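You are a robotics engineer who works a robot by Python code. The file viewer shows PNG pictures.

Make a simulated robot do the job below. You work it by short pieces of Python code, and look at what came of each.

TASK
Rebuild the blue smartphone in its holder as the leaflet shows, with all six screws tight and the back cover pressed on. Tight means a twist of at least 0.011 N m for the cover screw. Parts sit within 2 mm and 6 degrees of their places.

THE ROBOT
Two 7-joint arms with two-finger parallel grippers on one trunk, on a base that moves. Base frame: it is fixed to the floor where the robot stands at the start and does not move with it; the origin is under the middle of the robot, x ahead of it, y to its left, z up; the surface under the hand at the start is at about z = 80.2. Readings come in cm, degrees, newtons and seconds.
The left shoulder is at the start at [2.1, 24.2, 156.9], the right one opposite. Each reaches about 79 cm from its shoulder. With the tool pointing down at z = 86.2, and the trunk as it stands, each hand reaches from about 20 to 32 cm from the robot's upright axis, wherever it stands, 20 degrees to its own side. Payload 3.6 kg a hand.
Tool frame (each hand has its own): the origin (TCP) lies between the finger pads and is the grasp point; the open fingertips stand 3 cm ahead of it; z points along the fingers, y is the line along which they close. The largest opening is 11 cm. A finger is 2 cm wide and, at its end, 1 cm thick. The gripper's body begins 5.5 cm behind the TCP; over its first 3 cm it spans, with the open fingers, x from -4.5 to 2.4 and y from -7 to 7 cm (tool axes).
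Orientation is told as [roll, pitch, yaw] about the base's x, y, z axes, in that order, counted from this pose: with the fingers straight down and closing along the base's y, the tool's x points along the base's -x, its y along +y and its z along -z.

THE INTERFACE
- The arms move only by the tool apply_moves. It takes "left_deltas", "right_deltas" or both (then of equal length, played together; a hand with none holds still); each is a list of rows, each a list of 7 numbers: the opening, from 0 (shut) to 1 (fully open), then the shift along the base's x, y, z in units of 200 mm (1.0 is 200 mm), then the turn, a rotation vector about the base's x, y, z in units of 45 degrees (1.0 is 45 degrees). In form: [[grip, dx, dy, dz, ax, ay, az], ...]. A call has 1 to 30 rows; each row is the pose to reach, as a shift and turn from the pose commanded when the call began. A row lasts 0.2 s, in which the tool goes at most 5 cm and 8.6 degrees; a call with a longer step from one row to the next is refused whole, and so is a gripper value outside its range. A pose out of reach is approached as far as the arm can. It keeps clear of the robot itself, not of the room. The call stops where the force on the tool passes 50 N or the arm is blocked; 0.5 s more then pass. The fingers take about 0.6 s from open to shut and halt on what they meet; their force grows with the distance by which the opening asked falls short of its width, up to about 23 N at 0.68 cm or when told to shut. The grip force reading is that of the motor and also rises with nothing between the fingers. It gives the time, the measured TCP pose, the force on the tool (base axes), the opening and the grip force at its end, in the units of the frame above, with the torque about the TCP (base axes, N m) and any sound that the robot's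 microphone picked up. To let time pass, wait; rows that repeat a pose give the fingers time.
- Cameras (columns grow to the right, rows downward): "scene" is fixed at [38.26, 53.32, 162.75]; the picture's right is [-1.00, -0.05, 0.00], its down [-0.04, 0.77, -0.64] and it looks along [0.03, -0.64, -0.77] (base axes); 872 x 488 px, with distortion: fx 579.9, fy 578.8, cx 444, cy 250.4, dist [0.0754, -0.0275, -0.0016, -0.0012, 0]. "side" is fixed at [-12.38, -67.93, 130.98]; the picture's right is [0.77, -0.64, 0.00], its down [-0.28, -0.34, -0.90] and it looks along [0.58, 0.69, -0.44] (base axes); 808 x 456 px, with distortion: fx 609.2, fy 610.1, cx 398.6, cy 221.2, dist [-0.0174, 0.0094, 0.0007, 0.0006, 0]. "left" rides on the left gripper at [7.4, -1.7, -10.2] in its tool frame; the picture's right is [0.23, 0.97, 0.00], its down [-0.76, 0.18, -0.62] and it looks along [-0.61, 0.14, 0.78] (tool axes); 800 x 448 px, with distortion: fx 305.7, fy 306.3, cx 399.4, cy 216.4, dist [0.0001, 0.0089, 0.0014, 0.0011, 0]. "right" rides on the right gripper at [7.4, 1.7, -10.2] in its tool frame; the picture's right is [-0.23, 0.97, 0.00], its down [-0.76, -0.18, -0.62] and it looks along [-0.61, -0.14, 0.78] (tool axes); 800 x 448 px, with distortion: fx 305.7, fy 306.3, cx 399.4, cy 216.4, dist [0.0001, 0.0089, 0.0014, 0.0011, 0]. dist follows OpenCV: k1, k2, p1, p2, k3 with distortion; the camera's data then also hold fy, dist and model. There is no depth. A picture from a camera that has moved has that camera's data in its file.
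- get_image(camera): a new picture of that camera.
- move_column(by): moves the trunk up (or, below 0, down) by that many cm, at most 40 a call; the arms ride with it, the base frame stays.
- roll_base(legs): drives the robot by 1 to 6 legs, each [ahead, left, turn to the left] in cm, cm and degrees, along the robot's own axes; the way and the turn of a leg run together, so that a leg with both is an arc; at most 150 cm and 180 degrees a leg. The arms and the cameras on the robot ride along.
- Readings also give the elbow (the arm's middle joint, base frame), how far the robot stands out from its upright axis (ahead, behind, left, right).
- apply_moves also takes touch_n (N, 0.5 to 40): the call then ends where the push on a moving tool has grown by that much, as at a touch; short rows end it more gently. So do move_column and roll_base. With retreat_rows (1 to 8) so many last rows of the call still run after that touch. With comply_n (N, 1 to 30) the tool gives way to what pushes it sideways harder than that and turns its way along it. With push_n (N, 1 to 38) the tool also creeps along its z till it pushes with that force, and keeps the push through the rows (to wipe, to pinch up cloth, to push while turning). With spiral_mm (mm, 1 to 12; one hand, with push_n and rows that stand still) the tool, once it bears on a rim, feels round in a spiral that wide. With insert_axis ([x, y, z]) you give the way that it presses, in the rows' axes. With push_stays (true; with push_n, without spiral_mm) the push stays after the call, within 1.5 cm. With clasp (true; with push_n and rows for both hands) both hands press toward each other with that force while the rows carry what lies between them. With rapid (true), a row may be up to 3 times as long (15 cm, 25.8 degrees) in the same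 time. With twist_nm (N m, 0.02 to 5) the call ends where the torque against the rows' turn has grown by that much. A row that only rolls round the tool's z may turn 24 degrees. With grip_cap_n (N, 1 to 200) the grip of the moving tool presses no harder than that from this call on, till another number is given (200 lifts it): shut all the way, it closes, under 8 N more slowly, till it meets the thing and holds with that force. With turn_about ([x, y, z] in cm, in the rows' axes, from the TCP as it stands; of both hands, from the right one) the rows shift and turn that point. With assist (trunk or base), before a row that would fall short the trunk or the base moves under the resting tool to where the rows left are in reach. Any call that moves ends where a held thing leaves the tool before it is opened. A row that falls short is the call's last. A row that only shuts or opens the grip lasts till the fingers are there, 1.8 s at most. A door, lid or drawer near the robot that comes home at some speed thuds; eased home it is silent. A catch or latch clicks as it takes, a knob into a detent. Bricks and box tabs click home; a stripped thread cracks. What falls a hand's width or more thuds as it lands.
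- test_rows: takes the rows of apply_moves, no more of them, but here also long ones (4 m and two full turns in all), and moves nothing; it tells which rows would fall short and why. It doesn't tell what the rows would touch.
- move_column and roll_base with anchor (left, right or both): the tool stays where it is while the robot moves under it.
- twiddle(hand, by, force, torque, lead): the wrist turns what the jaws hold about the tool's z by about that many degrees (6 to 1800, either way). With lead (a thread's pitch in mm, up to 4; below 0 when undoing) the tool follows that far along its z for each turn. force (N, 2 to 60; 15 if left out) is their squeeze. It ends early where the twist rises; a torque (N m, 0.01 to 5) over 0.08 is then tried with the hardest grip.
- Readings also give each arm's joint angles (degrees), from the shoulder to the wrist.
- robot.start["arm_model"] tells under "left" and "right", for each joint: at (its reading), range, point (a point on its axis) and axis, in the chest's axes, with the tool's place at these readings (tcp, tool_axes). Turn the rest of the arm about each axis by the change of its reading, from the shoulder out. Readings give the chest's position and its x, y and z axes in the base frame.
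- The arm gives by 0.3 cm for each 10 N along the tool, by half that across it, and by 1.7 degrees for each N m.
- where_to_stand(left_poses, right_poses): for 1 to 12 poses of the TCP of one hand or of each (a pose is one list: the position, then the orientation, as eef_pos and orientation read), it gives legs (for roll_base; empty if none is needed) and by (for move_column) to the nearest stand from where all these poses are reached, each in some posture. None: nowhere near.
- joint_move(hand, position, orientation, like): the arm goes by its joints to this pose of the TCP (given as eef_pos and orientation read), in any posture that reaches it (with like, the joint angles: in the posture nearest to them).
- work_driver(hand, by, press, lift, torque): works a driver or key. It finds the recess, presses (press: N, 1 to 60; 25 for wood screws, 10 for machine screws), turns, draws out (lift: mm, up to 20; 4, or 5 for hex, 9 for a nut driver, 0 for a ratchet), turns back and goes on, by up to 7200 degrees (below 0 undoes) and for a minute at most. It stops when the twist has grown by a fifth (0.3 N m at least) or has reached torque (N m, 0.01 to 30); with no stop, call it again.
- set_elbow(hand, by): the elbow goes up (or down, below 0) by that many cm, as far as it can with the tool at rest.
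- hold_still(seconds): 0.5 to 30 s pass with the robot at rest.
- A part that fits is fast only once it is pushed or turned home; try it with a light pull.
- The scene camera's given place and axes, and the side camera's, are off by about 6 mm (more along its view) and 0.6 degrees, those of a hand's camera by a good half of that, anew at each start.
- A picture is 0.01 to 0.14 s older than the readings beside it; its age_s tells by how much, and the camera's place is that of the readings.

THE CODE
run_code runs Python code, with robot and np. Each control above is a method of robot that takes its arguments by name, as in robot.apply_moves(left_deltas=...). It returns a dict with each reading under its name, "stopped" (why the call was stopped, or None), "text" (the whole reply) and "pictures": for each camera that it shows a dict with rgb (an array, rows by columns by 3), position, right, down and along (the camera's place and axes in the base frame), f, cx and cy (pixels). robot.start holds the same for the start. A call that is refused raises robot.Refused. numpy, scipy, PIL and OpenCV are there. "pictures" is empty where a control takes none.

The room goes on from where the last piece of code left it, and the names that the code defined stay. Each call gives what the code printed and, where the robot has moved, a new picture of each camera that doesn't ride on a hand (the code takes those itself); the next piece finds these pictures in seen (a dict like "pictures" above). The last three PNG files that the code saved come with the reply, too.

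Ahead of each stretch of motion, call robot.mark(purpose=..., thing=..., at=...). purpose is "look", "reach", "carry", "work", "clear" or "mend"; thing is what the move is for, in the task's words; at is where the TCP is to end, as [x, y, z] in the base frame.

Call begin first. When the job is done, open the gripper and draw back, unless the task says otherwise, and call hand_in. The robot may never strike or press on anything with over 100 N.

Request:
begin()

```text
The code runs in /workdir/runs/start0.
time_s: 0.0
left_eef_pos: [40.62, 6.46, 112.11]
left_orientation: [0.1, -0.1, -0.1]
left_force: [1.0, -0.3, 0.6]
left_ft_torque: [0.01, 0.0, 0.01]
left_finger_gap: 10.98
left_grip_force: 0.0
left_joint angles: [20.1, -5.4, -27.1, 80.4, 48.5, -125.4, 72.2]
left_elbow: [15.07, 19.84, 128.61]
right_eef_pos: [36.43, -30.41, 109.25]
right_orientation: [0.0, 0.1, 0.0]
right_force: [0.4, -0.5, 0.2]
right_ft_torque: [0.02, -0.02, -0.03]
right_finger_gap: 11.01
right_grip_force: 0.2
right_joint angles: [7.5, -6.1, 17.8, 94.5, 128.8, 123.8, 118.4]
right_elbow: [8.8, -21.83, 126.17]
trunk travel left (down, up): [-68.2, 8.1]
robot x, y, heading: [-0.15, -0.14, 0.3]
stands out: [46.1, 27.0, 30.0, 37.5]
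chest position: [0.19, 0.05, 156.84]
chest axes: [[1.0, 0.0, -0.002], [0.0, 1.0, 0.0001], [0.002, -0.0001, 1.0]]
at 0 s; pictures: scene, side
```

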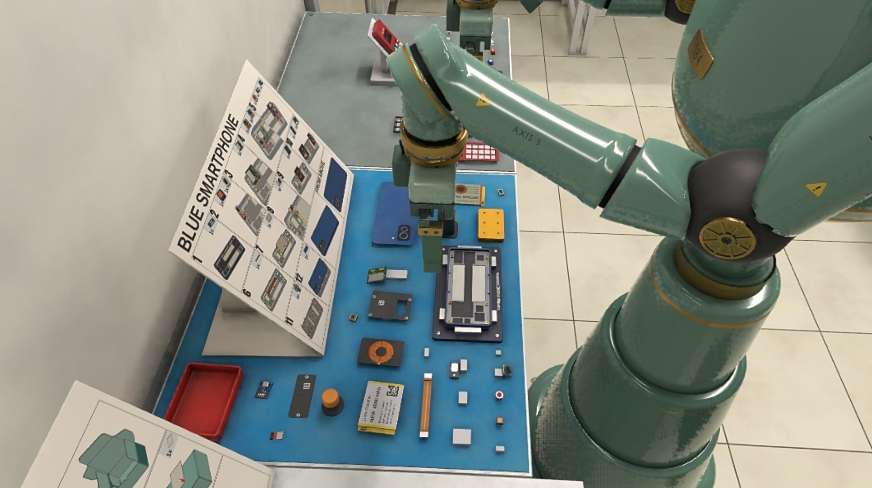

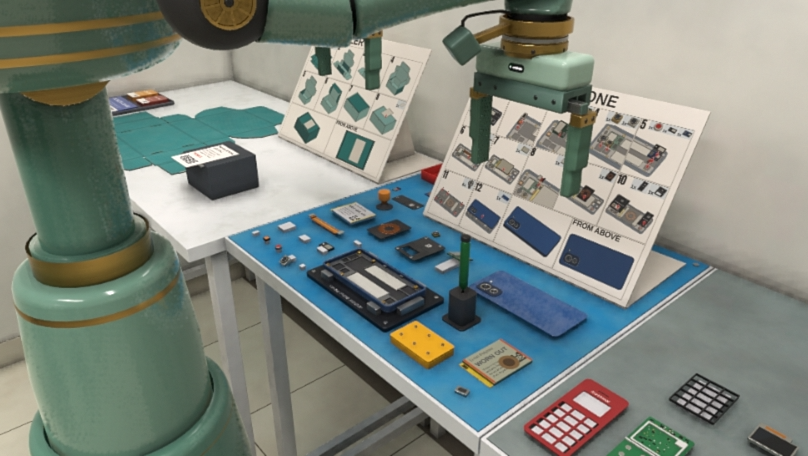

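```python
import cv2, os, pickle, json
from PIL import Image
print(os.getcwd())
print(robot.start.keys())
print(robot.start['arm_model'])
P={}
for c in ['scene','side','left','right']:
    r=robot.get_image(camera=c)
    p=r['pictures'][c]
    P[c]=p
    print(c,{k:(v if k!='rgb' else v.shape) for k,v in p.items()})
print(r['text'])
Image.fromarray(P['left']['rgb']).resize((1600,896),Image.LANCZOS).save('l.png')
Image.fromarray(P['right']['rgb']).resize((1600,896),Image.LANCZOS).save('r.png')
Image.fromarray(P['scene']['rgb']).resize((1744,976),Image.LANCZOS).save('s.png')
```

```text
/workdir/runs/start0
dict_keys(['stopped', 'text', 'time_s', 'left_eef_pos', 'left_orientation', 'left_force', 'left_ft_torque', 'left_finger_gap', 'left_grip_force', 'left_joint angles', 'left_elbow', 'right_eef_pos', 'right_orientation', 'right_force', 'right_ft_torque', 'right_finger_gap', 'right_grip_force', 'right_joint angles', 'right_elbow', 'trunk travel left (down, up)', 'robot x, y, heading', 'stands out', 'chest position', 'chest axes', 'pictures', 'arm_model'])
{'left': {'at': [20.07, -5.44, -27.1, 80.41, 48.53, -125.38, 72.19], 'range': [[-66.0, 170.0], [-23.0, 147.0], [-147.0, 147.0], [2.0, 144.0], [-164.0, 164.0], [-164.0, 164.0], [-172.0, 172.0]], 'point': [[1.95, 17.38, 0.02], [1.95, 24.18, 0.02], [5.15, 23.29, -8.73], [15.02, 19.9, -28.14], [23.59, 15.58, -29.28], [40.56, 6.51, -25.64], [40.57, 6.51, -31.14]], 'axis': [[0.0, -1.0, 0.0001], [0.9392, 0.0, 0.3435], [-0.3419, 0.0949, 0.9349], [-0.4569, -0.8862, -0.0772], [-0.8667, 0.463, -0.1857], [-0.8254, -0.2649, 0.4985], [-0.0021, 0.0, 1.0]], 'slides': [False, False, False, False, False, False, False], 'tcp': [40.6, 6.51, -44.64], 'tool_axes': [[-1.0, -0.0001, -0.002], [-0.0001, 1.0, 0.0], [0.0021, 0.0, -1.0]]}, 'right':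 {'at': [7.46, -6.05, 17.8, 94.5, 128.78, 123.84, 118.43], 'range': [[-66.0, 170.0], [-23.0, 147.0], [-147.0, 147.0], [2.0, 144.0], [-164.0, 164.0], [-164.0, 164.0], [-172.0, 172.0]], 'point': [[1.95, -17.36, 0.03], [1.95, -24.16, 0.03], [3.16, -23.17, -9.2], [8.76, -21.76, -30.47], [17.97, -24.39, -31.75], [36.28, -30.49, -28.44], [36.29, -30.49, -33.94]], 'axis': [[0.0, -1.0, 0.0001], [-0.9915, 0.0, -0.1302], [0.1294, 0.1054, -0.986], [-0.2901, -0.9468, -0.1393], [0.9351, -0.3114, 0.1691], [0.7624, 0.4126, -0.4985], [0.002, 0.0005, -1.0]], 'slides': [False, False, False, False, False, False, False], 'tcp': [36.32, -30.48, -47.44], 'tool_axes': [[-1.0, -0.0002, -0.002], [-0.0002, 1.0, 0.0005], [0.002, 0.0005, -1.0]]}}
scene {'position': array([ 38.26,  53.32, 162.75]), 'right': array([-0.9988, -0.0499,  0.    ]), 'down': array([-0.0385,  0.7708, -0.6359]), 'along': array([ 0.0317, -0.6352, -0.7717]), 'f': 579.9, 'cx': 444.0, 'cy': 250.4, 'fy': 578.8, 'dist': array([ 0.0754, -0.0275, -0.0016, -0.0012,  0.    ]), 'model': 'radial', 'age_s': 0.077, 'rgb': (488, 872, 3)}
side {'position': array([-12.38, -67.93, 130.98]), 'right': array([ 0.7659, -0.643 ,  0.    ]), 'down': array([-0.2839, -0.3382, -0.8972]), 'along': array([ 0.5769,  0.6872, -0.4416]), 'f': 609.2, 'cx': 398.6, 'cy': 221.2, 'fy': 610.1, 'dist': array([-0.0174,  0.0094,  0.0007,  0.0006,  0.    ]), 'model': 'radial', 'age_s': 0.057, 'rgb': (456, 808, 3)}
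left {'position': array([ 33.24,   4.86, 122.25]), 'right': array([-0.227 ,  0.9739, -0.0013]), 'down': array([0.762 , 0.1784, 0.6226]), 'along': array([ 0.6065,  0.1404, -0.7826]), 'f': 305.7, 'cx': 399.4, 'cy': 216.4, 'fy': 306.3, 'dist': array([0.0001, 0.0089, 0.0014, 0.0011, 0.    ]), 'model': 'radial', 'age_s': 0.023, 'rgb': (448, 800, 3)}
right {'position': array([ 29.09, -28.77, 119.54]), 'right': array([0.2283, 0.9736, 0.0014]), 'down': array([ 0.7612, -0.1794,  0.6233]), 'along': array([ 0.607 , -0.1412, -0.782 ]), 'f': 305.7, 'cx': 399.4, 'cy': 216.4, 'fy': 306.3, 'dist': array([0.0001, 0.0089, 0.0014, 0.0011, 0.    ]), 'model': 'radial', 'age_s': 0.045, 'rgb': (448, 800, 3)}
taken
at 0 s; pictures: l.png, r.png, s.png
```

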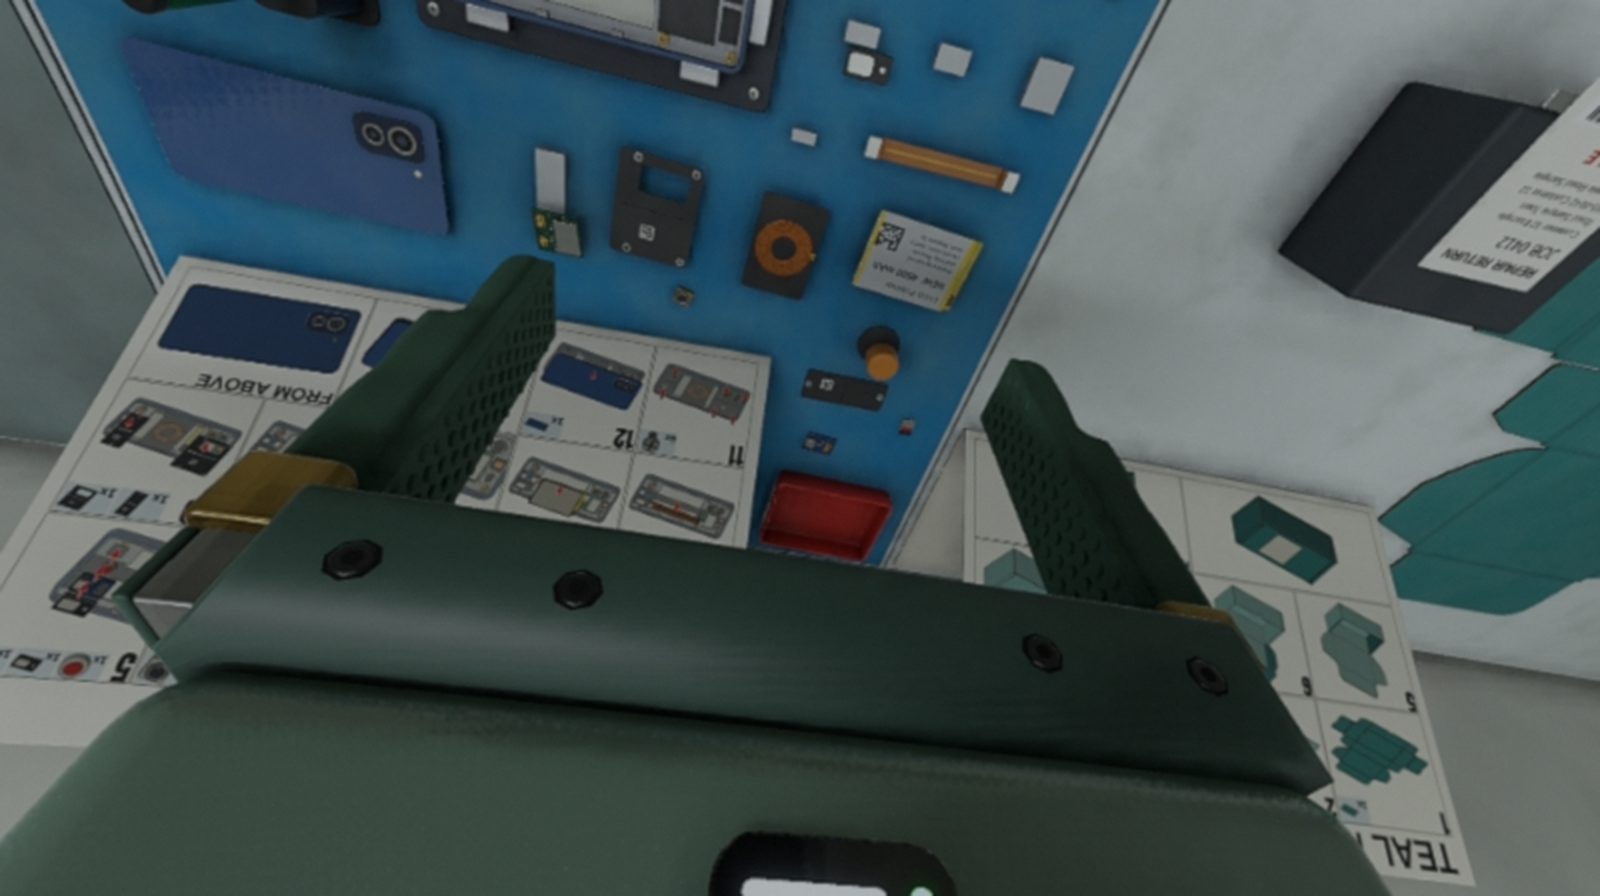

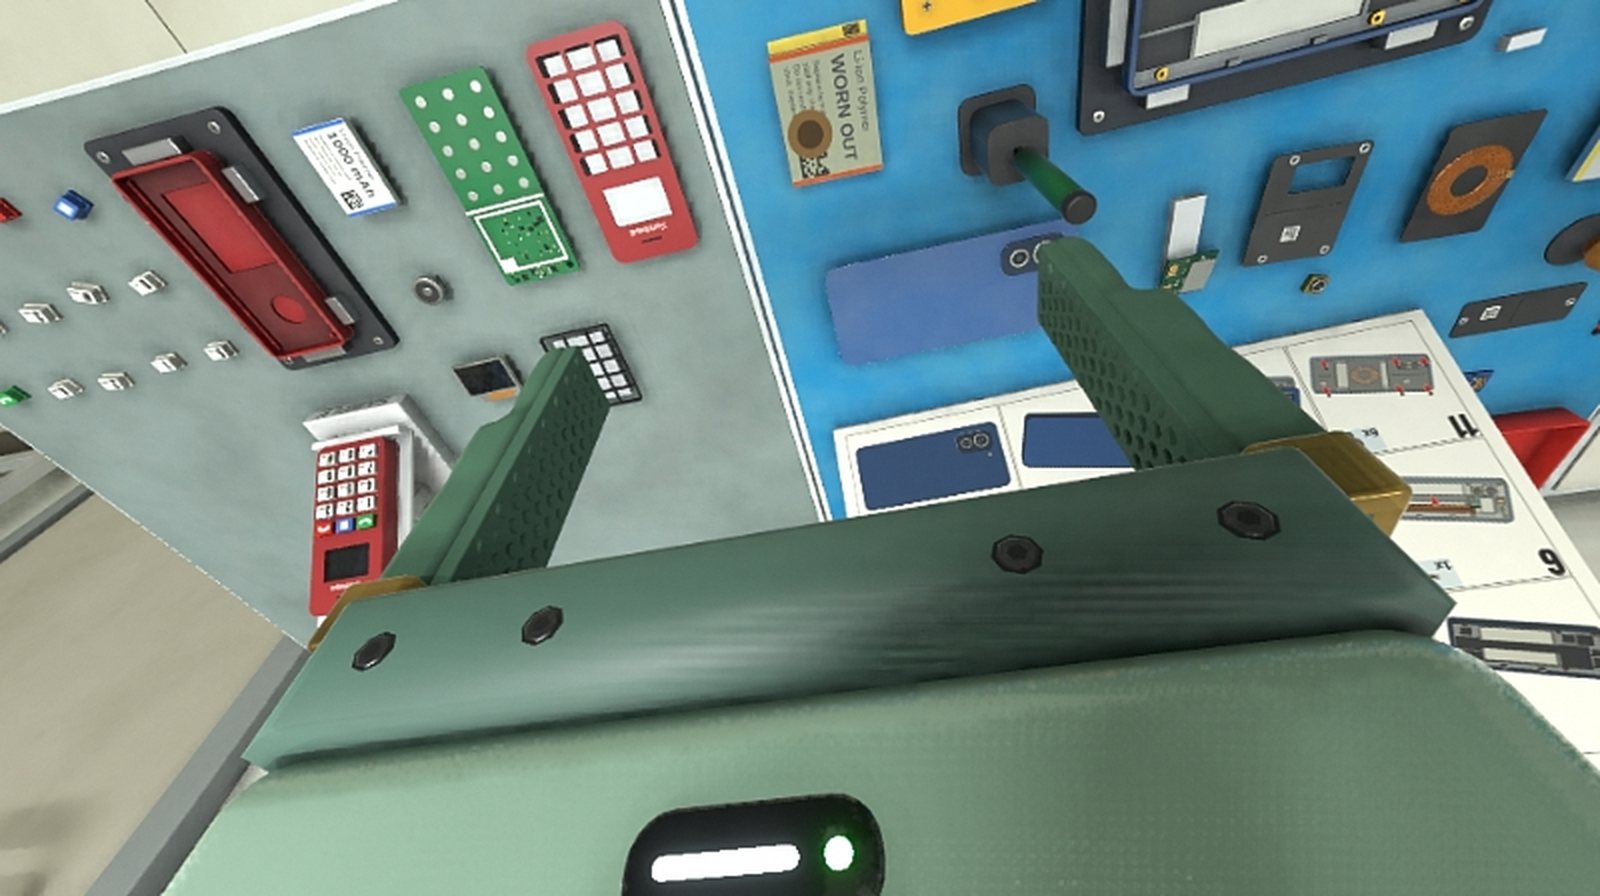

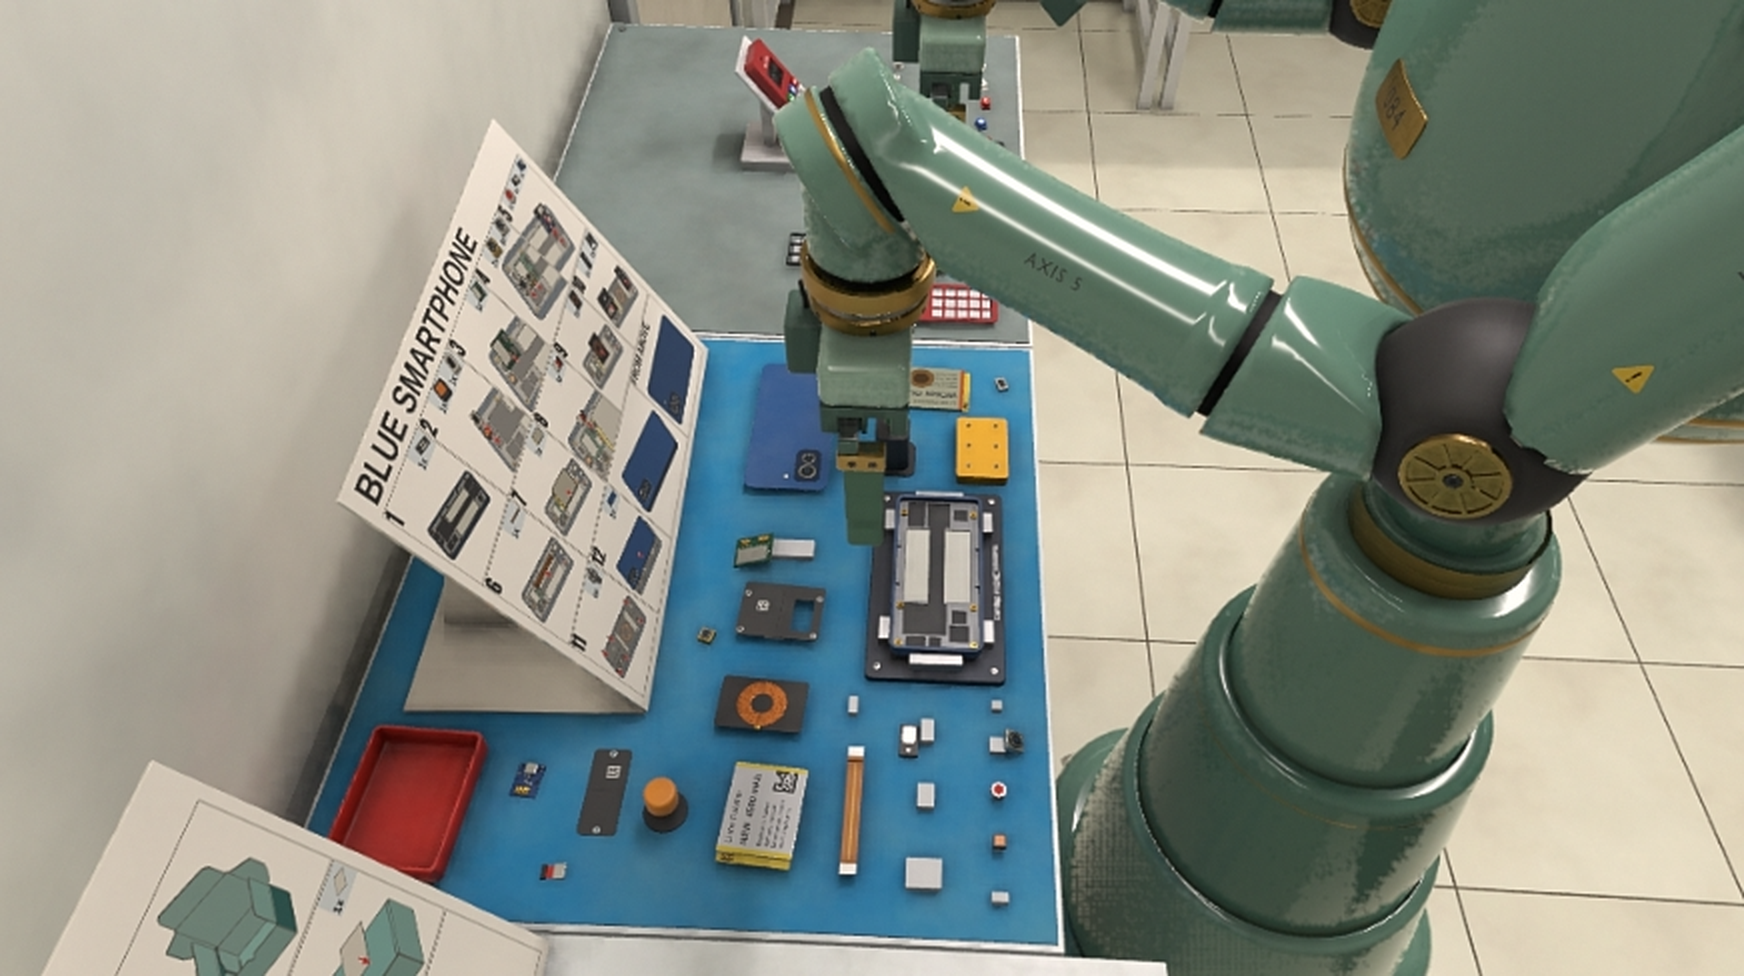

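```python
lib = r'''
import numpy as np, cv2
from PIL import Image
from scipy.spatial.transform import Rotation as Rot
def K(p): return np.array([[p['f'],0,p['cx']],[0,p['fy'],p['cy']],[0,0,1.]])
def RC(p): return np.array([p['right'],p['down'],p['along']],float)
def proj(p,X):
    X=np.asarray(X,float); sh=X.shape[:-1]
    c=(X.reshape(-1,3)-p['position'])@RC(p).T
    x=c[:,0]/c[:,2]; y=c[:,1]/c[:,2]
    k1,k2,p1,p2,k3=p['dist']; r2=x*x+y*y
    rad=1+k1*r2+k2*r2*r2+k3*r2**3
    xd=x*rad+2*p1*x*y+p2*(r2+2*x*x); yd=y*rad+p1*(r2+2*y*y)+2*p2*x*y
    uv=np.stack([p['f']*xd+p['cx'],p['fy']*yd+p['cy']],-1)
    uv[c[:,2]<=0]=-1e4
    return uv.reshape(sh+(2,))
def ray(p,uv):
    uv=np.asarray(uv,float).reshape(-1,1,2)
    n=cv2.undistortPoints(uv,K(p),np.asarray(p['dist'],float)).reshape(-1,2)
    d=np.c_[n,np.ones(len(n))]@RC(p)
    return d/np.linalg.norm(d,axis=1,keepdims=True)
def onz(p,uv,z):
    d=ray(p,uv); t=(z-p['position'][2])/d[:,2]
    X=p['position']+d*t[:,None]
    return X[0] if np.ndim(uv)==1 else X
def tri(obs):
    A=np.zeros((3,3)); b=np.zeros(3)
    for p,uv in obs:
        d=ray(p,uv)[0]; M=np.eye(3)-np.outer(d,d); A+=M; b+=M@p['position']
    X=np.linalg.solve(A,b)
    return X,[np.round(proj(p,X)-np.array(uv),2) for p,uv in obs]
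def plane_img(p,o,u,v,w,h,s,interp=cv2.INTER_CUBIC):
    a,b=np.meshgrid((np.arange(int(w*s))+.5)/s,(np.arange(int(h*s))+.5)/s)
    X=np.asarray(o,float)+a[...,None]*np.asarray(u,float)+b[...,None]*np.asarray(v,float)
    uv=proj(p,X).astype(np.float32)
    return cv2.remap(p['rgb'],uv[...,0],uv[...,1],interp)
def top(p,x0,x1,y0,y1,z,s,grid=1.0,gain=1.0):
    # picture: up = +x, left = +y
    im=plane_img(p,[x1,y1,z],[0,-1,0],[-1,0,0],y1-y0,x1-x0,s)
    im=np.clip(im*float(gain),0,255).astype(np.uint8).copy()
    if grid:
        H,W=im.shape[:2]
        for x in np.arange(np.ceil(x0/grid)*grid,x1,grid):
            r=int(round((x1-x)*s-.5)); cv2.line(im,(0,r),(12,r),(255,255,0),1); cv2.putText(im,'%g'%round(x,2),(14,r+4),0,.42,(255,255,0),1)
        for y in np.arange(np.ceil(y0/grid)*grid,y1,grid):
            c=int(round((y1-y)*s-.5)); cv2.line(im,(c,0),(c,12),(255,255,0),1); cv2.putText(im,'%g'%round(y,2),(c-10,26),0,.42,(255,255,0),1)
            for x in np.arange(np.ceil(x0/grid)*grid,x1,grid):
                r=int(round((x1-x)*s-.5)); cv2.circle(im,(c,r),1,(255,0,255),-1)
    return im
def crop(p,u0,v0,u1,v1,k,gain=1.0,ticks=10):
    rgb=p['rgb'] if isinstance(p,dict) else p
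    im=cv2.resize(rgb[v0:v1,u0:u1],None,fx=k,fy=k,interpolation=cv2.INTER_CUBIC)
    im=np.clip(im*float(gain),0,255).astype(np.uint8).copy()
    if ticks:
        for u in range(-(-u0//ticks)*ticks,u1,ticks):
            c=int((u-u0+.5)*k); cv2.line(im,(c,0),(c,8),(255,255,0),1); cv2.putText(im,str(u),(c-12,20),0,.38,(255,255,0),1)
        for v in range(-(-v0//ticks)*ticks,v1,ticks):
            r=int((v-v0+.5)*k); cv2.line(im,(0,r),(8,r),(255,255,0),1); cv2.putText(im,str(v),(10,r+4),0,.38,(255,255,0),1)
    return im
def save(im,n): Image.fromarray(im).save(n)
'''
open('lib.py','w').write(lib); exec(lib)
P0=dict(P)
# leaflet corners
sc,sd=P0['scene'],P0['side']
print(tri([(sc,(246.5,60)),(sd,(712,110))]))
print(tri([(sc,(353,173)),(sd,(623,306))]))
print(tri([(sc,(322.5,354.5)),(sd,(424,214))]))
print(tri([(sc,(353,173)),(sd,(623,306)),(P0['left'],(91,128.5)),(P0['right'],(417,215))]))
print(tri([(sc,(322.5,354.5)),(sd,(424,214)),(P0['left'],(385,178)),(P0['right'],(711,155))]))
save(crop(sd,410,70,720,320,5),'a.png')
save(top(sc,24,70,-30,32,80.2,22,grid=2),'b.png')
```

```text
(array([ 75.52891607, -32.08437872, 107.10792311]), [array([-0.26, -0.57]), array([-0.47,  0.52])])
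(array([ 60.6029456 , -32.55015163,  81.26447062]), [array([2.13, 2.45]), array([ 3.74, -2.6 ])])
(array([59.14785099,  8.91453868, 81.22740839]), [array([2.99, 2.4 ]), array([ 2.8 , -1.51])])
(array([ 59.99892547, -32.87423933,  81.15551773]), [array([5.39, 1.86]), array([3.34, 0.52]), array([3.16, 2.97]), array([1.03, 3.51])])
(array([58.74168113,  8.62634538, 80.97492191]), [array([6.15, 1.67]), array([2.22, 0.78]), array([1.33, 2.95]), array([-0.22,  2.77])])
at 0 s; pictures: a.png, b.png
```

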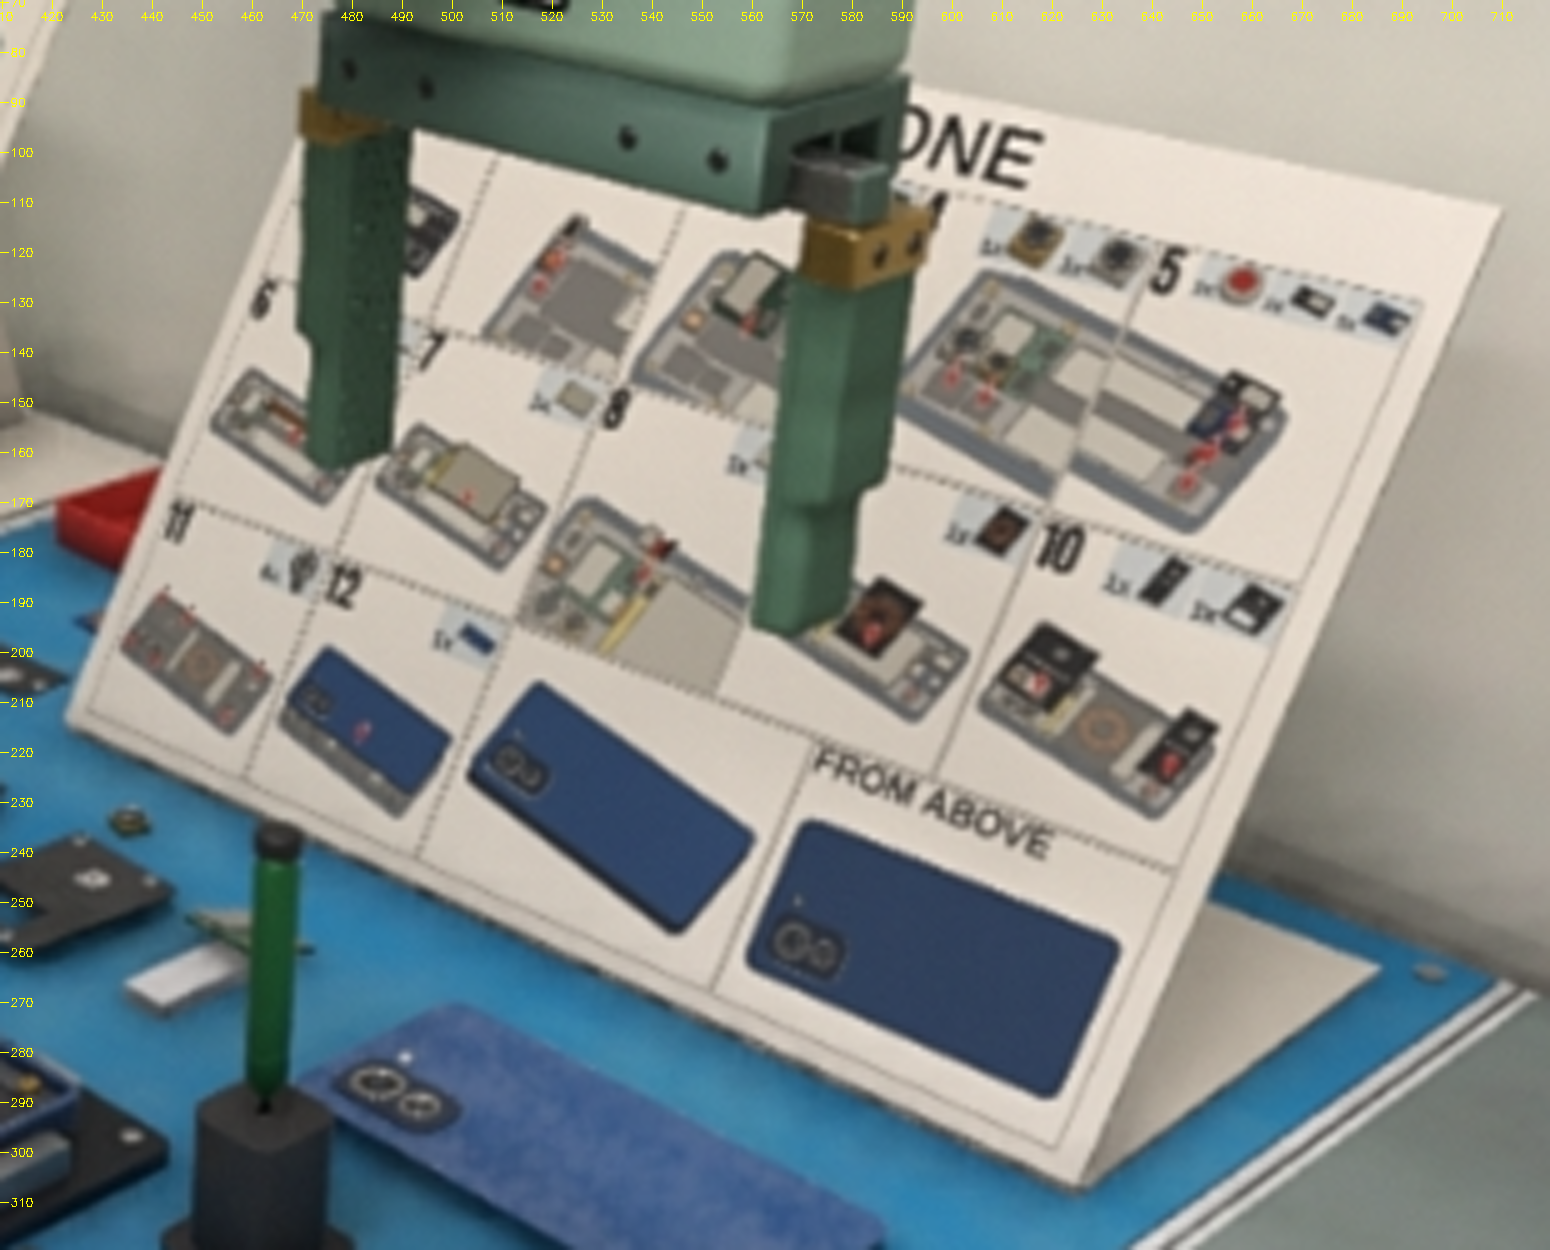

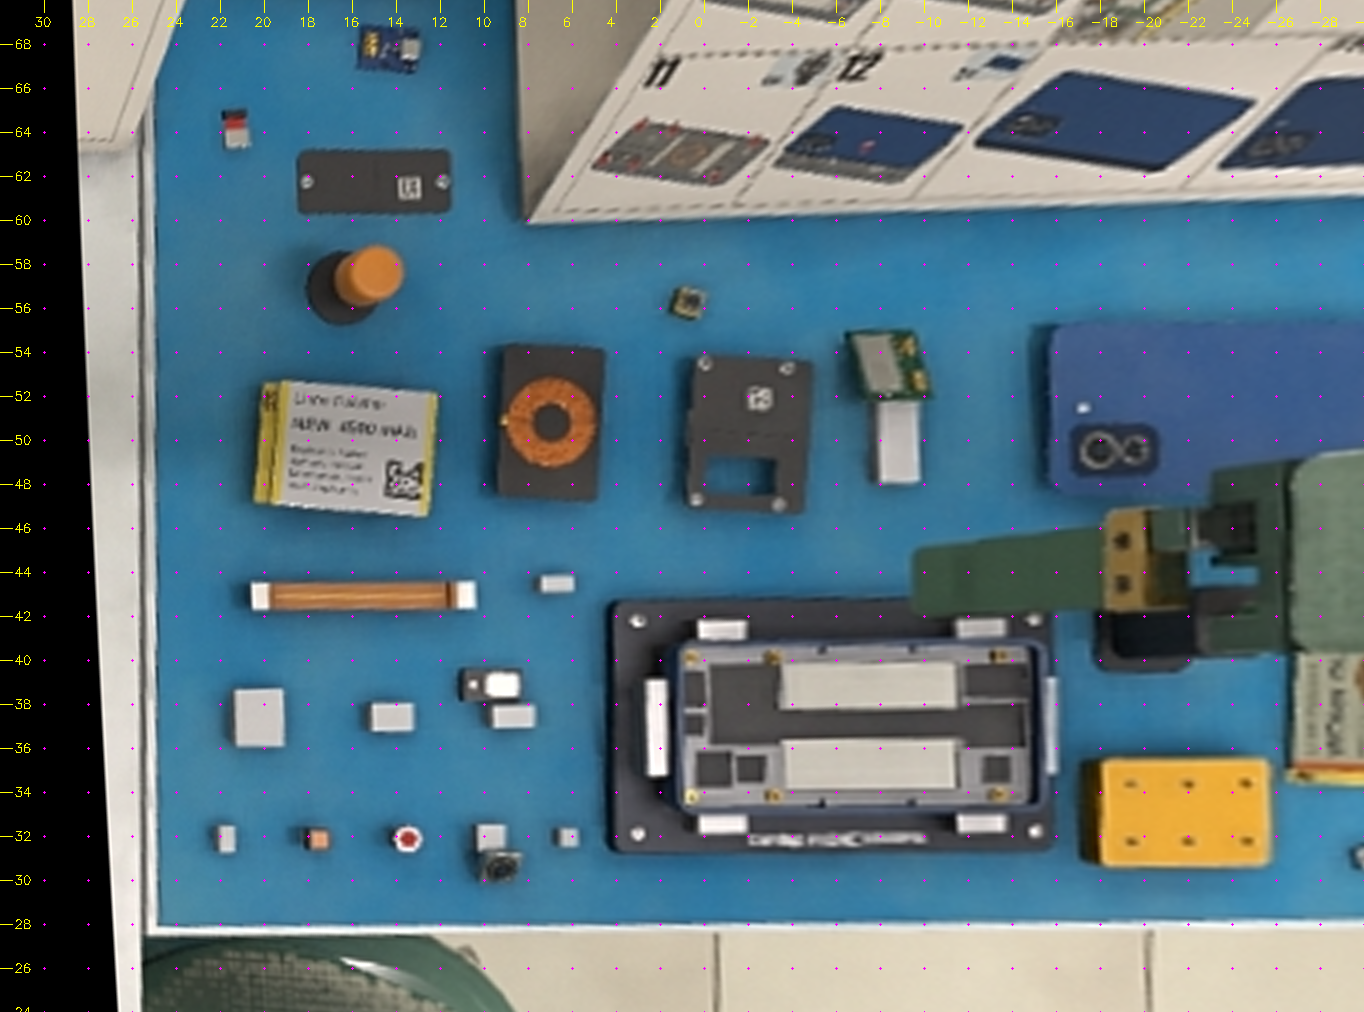

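```python
save(crop(sd,230,170,490,345,6),'a.png')
save(crop(sc,400,330,530,470,9),'b.png')
save(crop(sc,240,250,420,460,6),'c.png')
for ps in ([[37,-7,84,0,0,0],[32,14,84,0,0,0],[56,1,84,0,0,0],[53,-8,84,0,0,0]],
           [[37,-7,84,0,0,0],[32,14,84,0,0,0],[68,14,84,0,0,0],[64,21,84,0,0,0]],
           [[37,-7,84,0,0,90],[32,14,84,0,0,90],[68,14,84,0,0,0],[64,21,84,0,0,0],[37,-7,84,0,0,-90]]):
    r=robot.where_to_stand(left_poses=ps); print(r['text'])
```

```text
legs: [[7.5, -7.5, 0.0], [0.0, 0.0, -15.0]]
by: -30.0
legs: [[7.5, 0.0, 0.0], [0.0, 0.0, -30.0]]
by: -30.0
legs: [[7.5, 0.0, 0.0], [0.0, 0.0, -30.0]]
by: -30.0
at 0 s; pictures: scene, side, a.png, b.png, c.png
```

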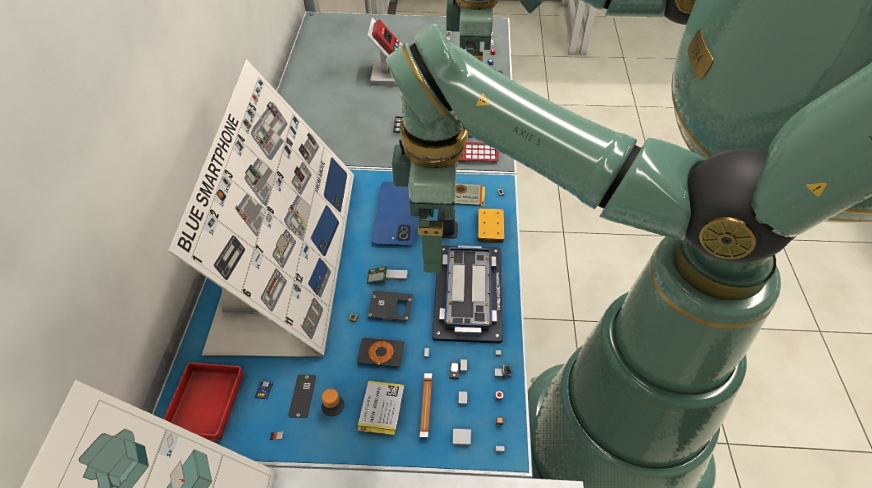

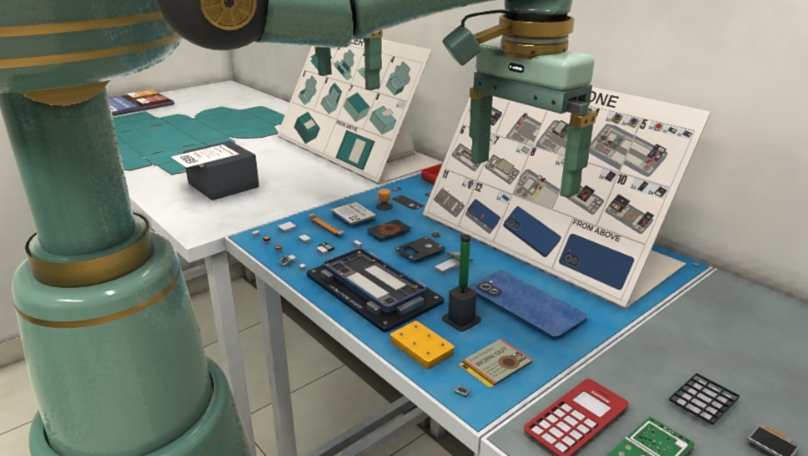

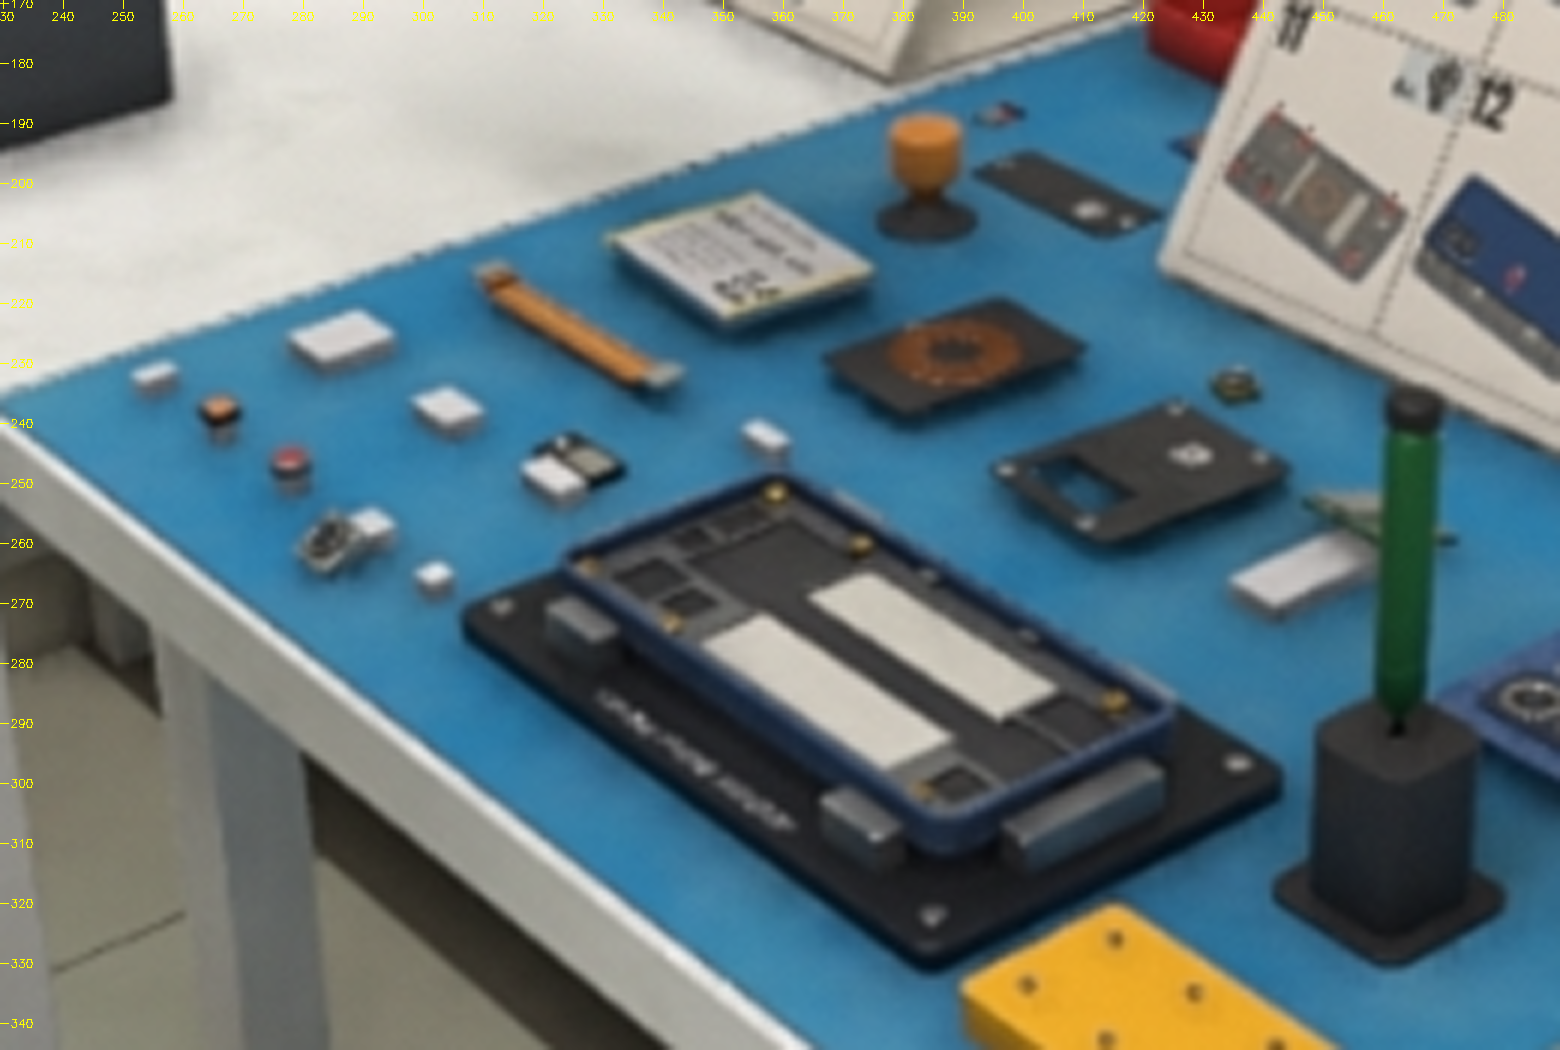

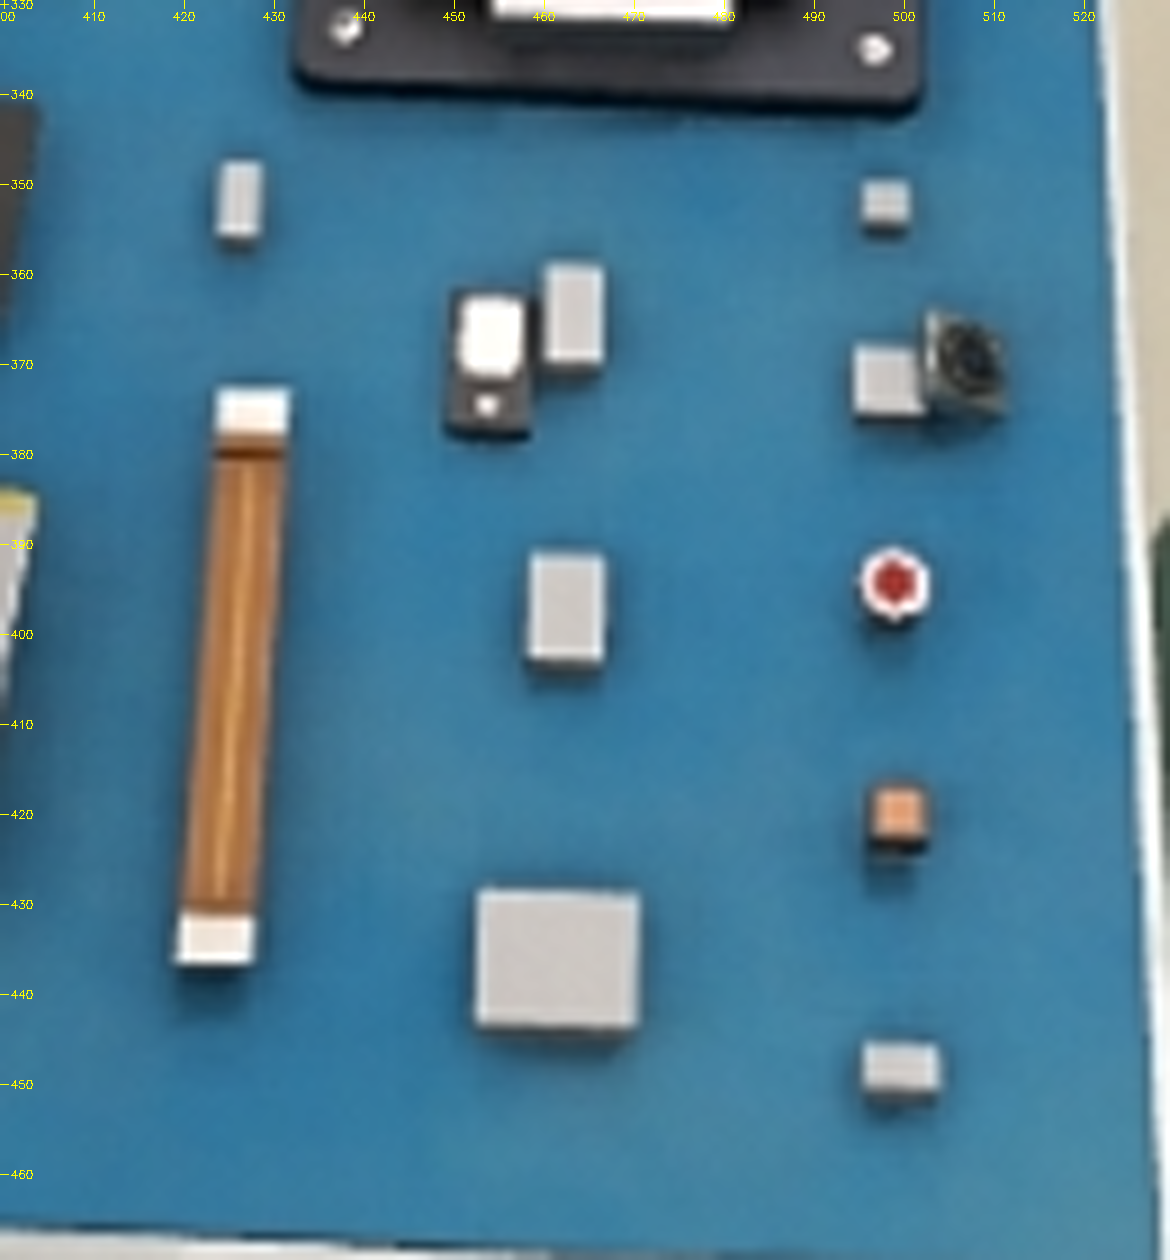

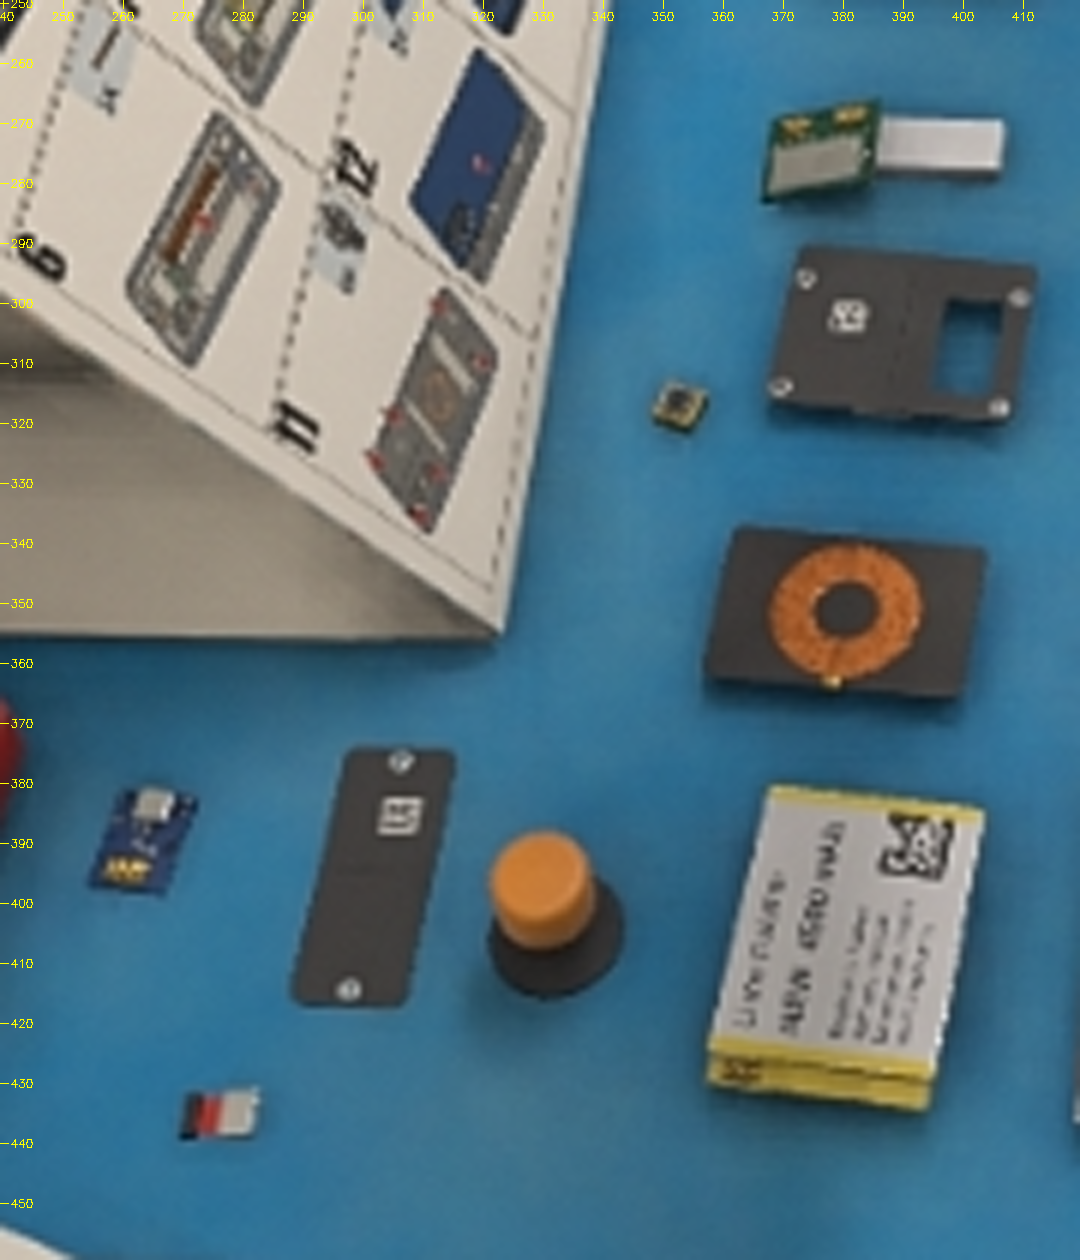

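```python
lib2=r'''
from scipy.optimize import least_squares
AM=robot.start['arm_model']
R0=np.diag([-1.,1,-1])
def ori2R(o): return Rot.from_euler('xyz',o,degrees=True).as_matrix()@R0
def R2ori(R): return Rot.from_matrix(R@R0.T).as_euler('xyz',degrees=True)
def fk(h,q):
    m=AM[h]; R=np.eye(3); t=np.zeros(3); pts=[]
    for i in range(7):
        a=np.array(m['axis'][i]); a=a/np.linalg.norm(a); p=np.array(m['point'][i])
        pts.append(R@p+t)
        Ri=Rot.from_rotvec(a*np.radians(q[i]-m['at'][i])).as_matrix()
        t=R@(p-Ri@p)+t; R=R@Ri
    return R@np.array(m['tcp'])+t, R@np.array(m['tool_axes']).T, pts
def ik(h,pos,R,chest,head,q0=None,w=0.002):
    m=AM[h]; Rc=Rot.from_euler('z',head,degrees=True).as_matrix()
    p=Rc.T@(np.array(pos)-chest); Rt=Rc.T@R
    q0=np.array(m['at'] if q0 is None else q0,float); rg=np.array(m['range'])
    def f(q):
        a,b,_=fk(h,q); return np.r_[a-p,Rot.from_matrix(b@Rt.T).as_rotvec()*30,(q-q0)*w]
    s=least_squares(f,np.clip(q0,rg[:,0]+2.1,rg[:,1]-2.1),bounds=(rg[:,0]+2,rg[:,1]-2),max_nfev=40)
    return s.x,np.linalg.norm(s.fun[:6])
'''
open('lib2.py','w').write(lib2); exec(lib2)
print(np.array(AM['left']['tool_axes']))
save(crop(sd,130,230,560,456,3,gain=1.5,ticks=20),'a.png')
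print('leg top',onz(sd,(270,285),77), 'leg',onz(sd,(276,430),40),onz(sd,(276,430),30),onz(sd,(276,430),50))
for st,hd in (((0,0,127),0),((8,-4,127),0),((8,-4,127),-12),((6,-4,122),-10)):
    print(st,hd)
    for h,pos,yaw in (('left',(32,17.5,84),0),('left',(37,-13,85),0),('left',(37,-13,85),90),('left',(37,-13,85),-90),('left',(56,1,83.5),0),('left',(68,14,83.5),-90),('left',(64,21,83.5),0),('right',(31,-29.5,84),0),('right',(51,-24,84),90),('right',(51,-24,84),-90),('right',(40,0,95),0),('right',(53,-8,84),0),('right',(37,0,85),0)):
        q,e=ik(h,pos,ori2R([0,0,yaw]),np.array(st),hd); print('  ',h,pos,yaw,np.round(q),round(e,2))
```

```text
[[-1.0e+00 -1.0e-04 -2.0e-03]
 [-1.0e-04  1.0e+00  0.0e+00]
 [ 2.1e-03  0.0e+00 -1.0e+00]]
leg top [26.46221161 11.47539128 77.        ] leg [27.08205951 17.18846531 40.        ] [31.41950285 26.54419902 30.        ] [22.74461617  7.8327316  50.        ]
(0, 0, 127) 0
   left (32, 17.5, 84) 0 [   0.    3.  -15.  110.   59. -142.   71.] 0.0
   left (37, -13, 85) 0 [  40.  -19.  -61.   54.   63. -111.   96.] 0.0
   left (37, -13, 85) 90 [  29.  -21.  -44.   59.   44. -111.  170.] 3.63
   left (37, -13, 85) -90 [  41.  -19.  -63.   54.   64. -110.    7.] 0.02
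   left (56, 1, 83.5) 0 [ 61. -17. -46.  11.  57. -82.  50.] 2.97
   left (68, 14, 83.5) -90 [ 66.  -3. -62.  11.  76. -75. -55.] 9.46
   left (64, 21, 83.5) 0 [ 63.  -1. -21.  11.  42. -80.  28.] 5.64
   right (31, -29.5, 84) 0 [ -2.  -1.  11. 113. 123. 143. 113.] 0.0
   right (51, -24, 84) 90 [ 35.   2.  -3.  61. 143. 118.  52.] 0.0
   right (51, -24, 84) -90 [ 34. -14.  24.  83.  84. 162. 170.] 10.92
   right (40, 0, 95) 0 [ 35.  -5. -42.  89. 130. 162. 157.] 0.0
   right (53, -8, 84) 0 [ 46. -21.  12.  38. 125. 101. 158.] 0.0
   right (37, 0, 85) 0 [ 13. -21. -22.  84. 118. 132. 155.] 0.0
(8, -4, 127) 0
   left (32, 17.5, 84) 0 [ -13.   16.  -16.  126.   64. -138.   75.] 0.0
   left (37, -13, 85) 0 [  11.  -20.  -45.   84.   43. -133.   95.] 0.0
   left (37, -13, 85) 90 [   4.  -21.  -39.   87.   31. -125.  170.] 2.65
   left (37, -13, 85) -90 [  22.  -11.  -58.   84.   61. -132.   19.] 0.0
   left (56, 1, 83.5) 0 [  36.   -9.  -28.   57.   47. -114.   65.] 0.0
   left (68, 14, 83.5) -90 [ 64.  -1. -56.  11.  75. -80. -56.] 2.63
   left (64, 21, 83.5) 0 [ 52.   7. -22.  31.  51. -97.  35.] 0.0
   right (31, -29.5, 84) 0 [-18. -10.   8. 127. 120. 139. 114.] 0.0
   right (51, -24, 84) 90 [ 20.   7. -16.  86. 145. 131.  59.] 0.0
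   right (51, -24, 84) -90 [ 23. -21.  21.  96.  81. 162. 170.] 8.22
   right (40, 0, 95) 0 [ 12. -21. -36.  99.  97. 162. 142.] 2.72
   right (53, -8, 84) 0 [ 26. -21.  -9.  67. 125. 120. 155.] 0.0
   right (37, 0, 85) 0 [  2. -21. -34.  94. 112. 135. 161.] 0.0
(8, -4, 127) -12
   left (32, 17.5, 84) 0 [ -25.   28.  -12.  133.   64. -125.   83.] 0.0
   left (37, -13, 85) 0 [   4.  -19.  -33.   94.   36. -136.   94.] 0.0
   left (37, -13, 85) 90 [  -1.  -21.  -28.   96.   26. -127.  170.] 2.38
   left (37, -13, 85) -90 [  18.   -3.  -52.   94.   65. -137.   29.] 0.0
   left (56, 1, 83.5) 0 [  26.   -0.  -18.   75.   52. -125.   73.] 0.0
   left (68, 14, 83.5) -90 [ 49.  14. -26.  38.  59. -99. -44.] 0.0
   left (64, 21, 83.5) 0 [  34.   20.  -10.   60.   59. -113.   47.] 0.0
   right (31, -29.5, 84) 0 [-10.  -9.  -2. 119. 116. 141. 110.] 0.0
   right (51, -24, 84) 90 [ 28.  -6. -17.  71. 139. 124.  54.] 0.0
   right (51, -24, 84) -90 [ 25. -21.   9.  88.  86. 162. 170.] 10.48
   right (40, 0, 95) 0 [ 33. -15. -58.  89. 130. 162. 163.] 0.0
   right (53, -8, 84) 0 [ 38. -21. -31.  47. 150. 109. 170.] 0.0
   right (37, 0, 85) 0 [  8. -21. -46.  84. 122. 133. 165.] 0.0
(6, -4, 122) -10
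   left (32, 17.5, 84) 0 [ -15.   31.  -13.  137.   84. -144.  100.] 0.0
   left (37, -13, 85) 0 [  10.  -21.  -34.   95.   53. -154.  107.] 0.0
   left (37, -13, 85) 90 [   2.  -21.  -29.  100.   32. -134.  170.] 4.83
   left (37, -13, 85) -90 [  20.   -9.  -46.   95.   76. -156.   37.] 0.0
   left (56, 1, 83.5) 0 [  32.   -4.  -15.   74.   55. -135.   76.] 0.0
   left (68, 14, 83.5) -90 [  58.   11.  -26.   30.   59. -102.  -45.] 0.01
   left (64, 21, 83.5) 0 [  41.   17.  -10.   57.   61. -120.   50.] 0.0
   right (31, -29.5, 84) 0 [ -3. -21.   6. 124.  89. 157.  83.] 0.0
   right (51, -24, 84) 90 [ 34.  -1. -23.  75. 142. 135.  53.] 0.0
   right (51, -24, 84) -90 [ 30. -21.  12.  87.  84. 162. 170.] 8.24
   right (40, 0, 95) 0 [ 45. -12. -59.  88. 144. 162. 170.] 1.07
   right (53, -8, 84) 0 [ 41. -21. -27.  52. 142. 120. 163.] 0.0
   right (37, 0, 85) 0 [ 15. -21. -45.  88. 114. 150. 155.] 0.0
at 0 s; pictures: a.png
```

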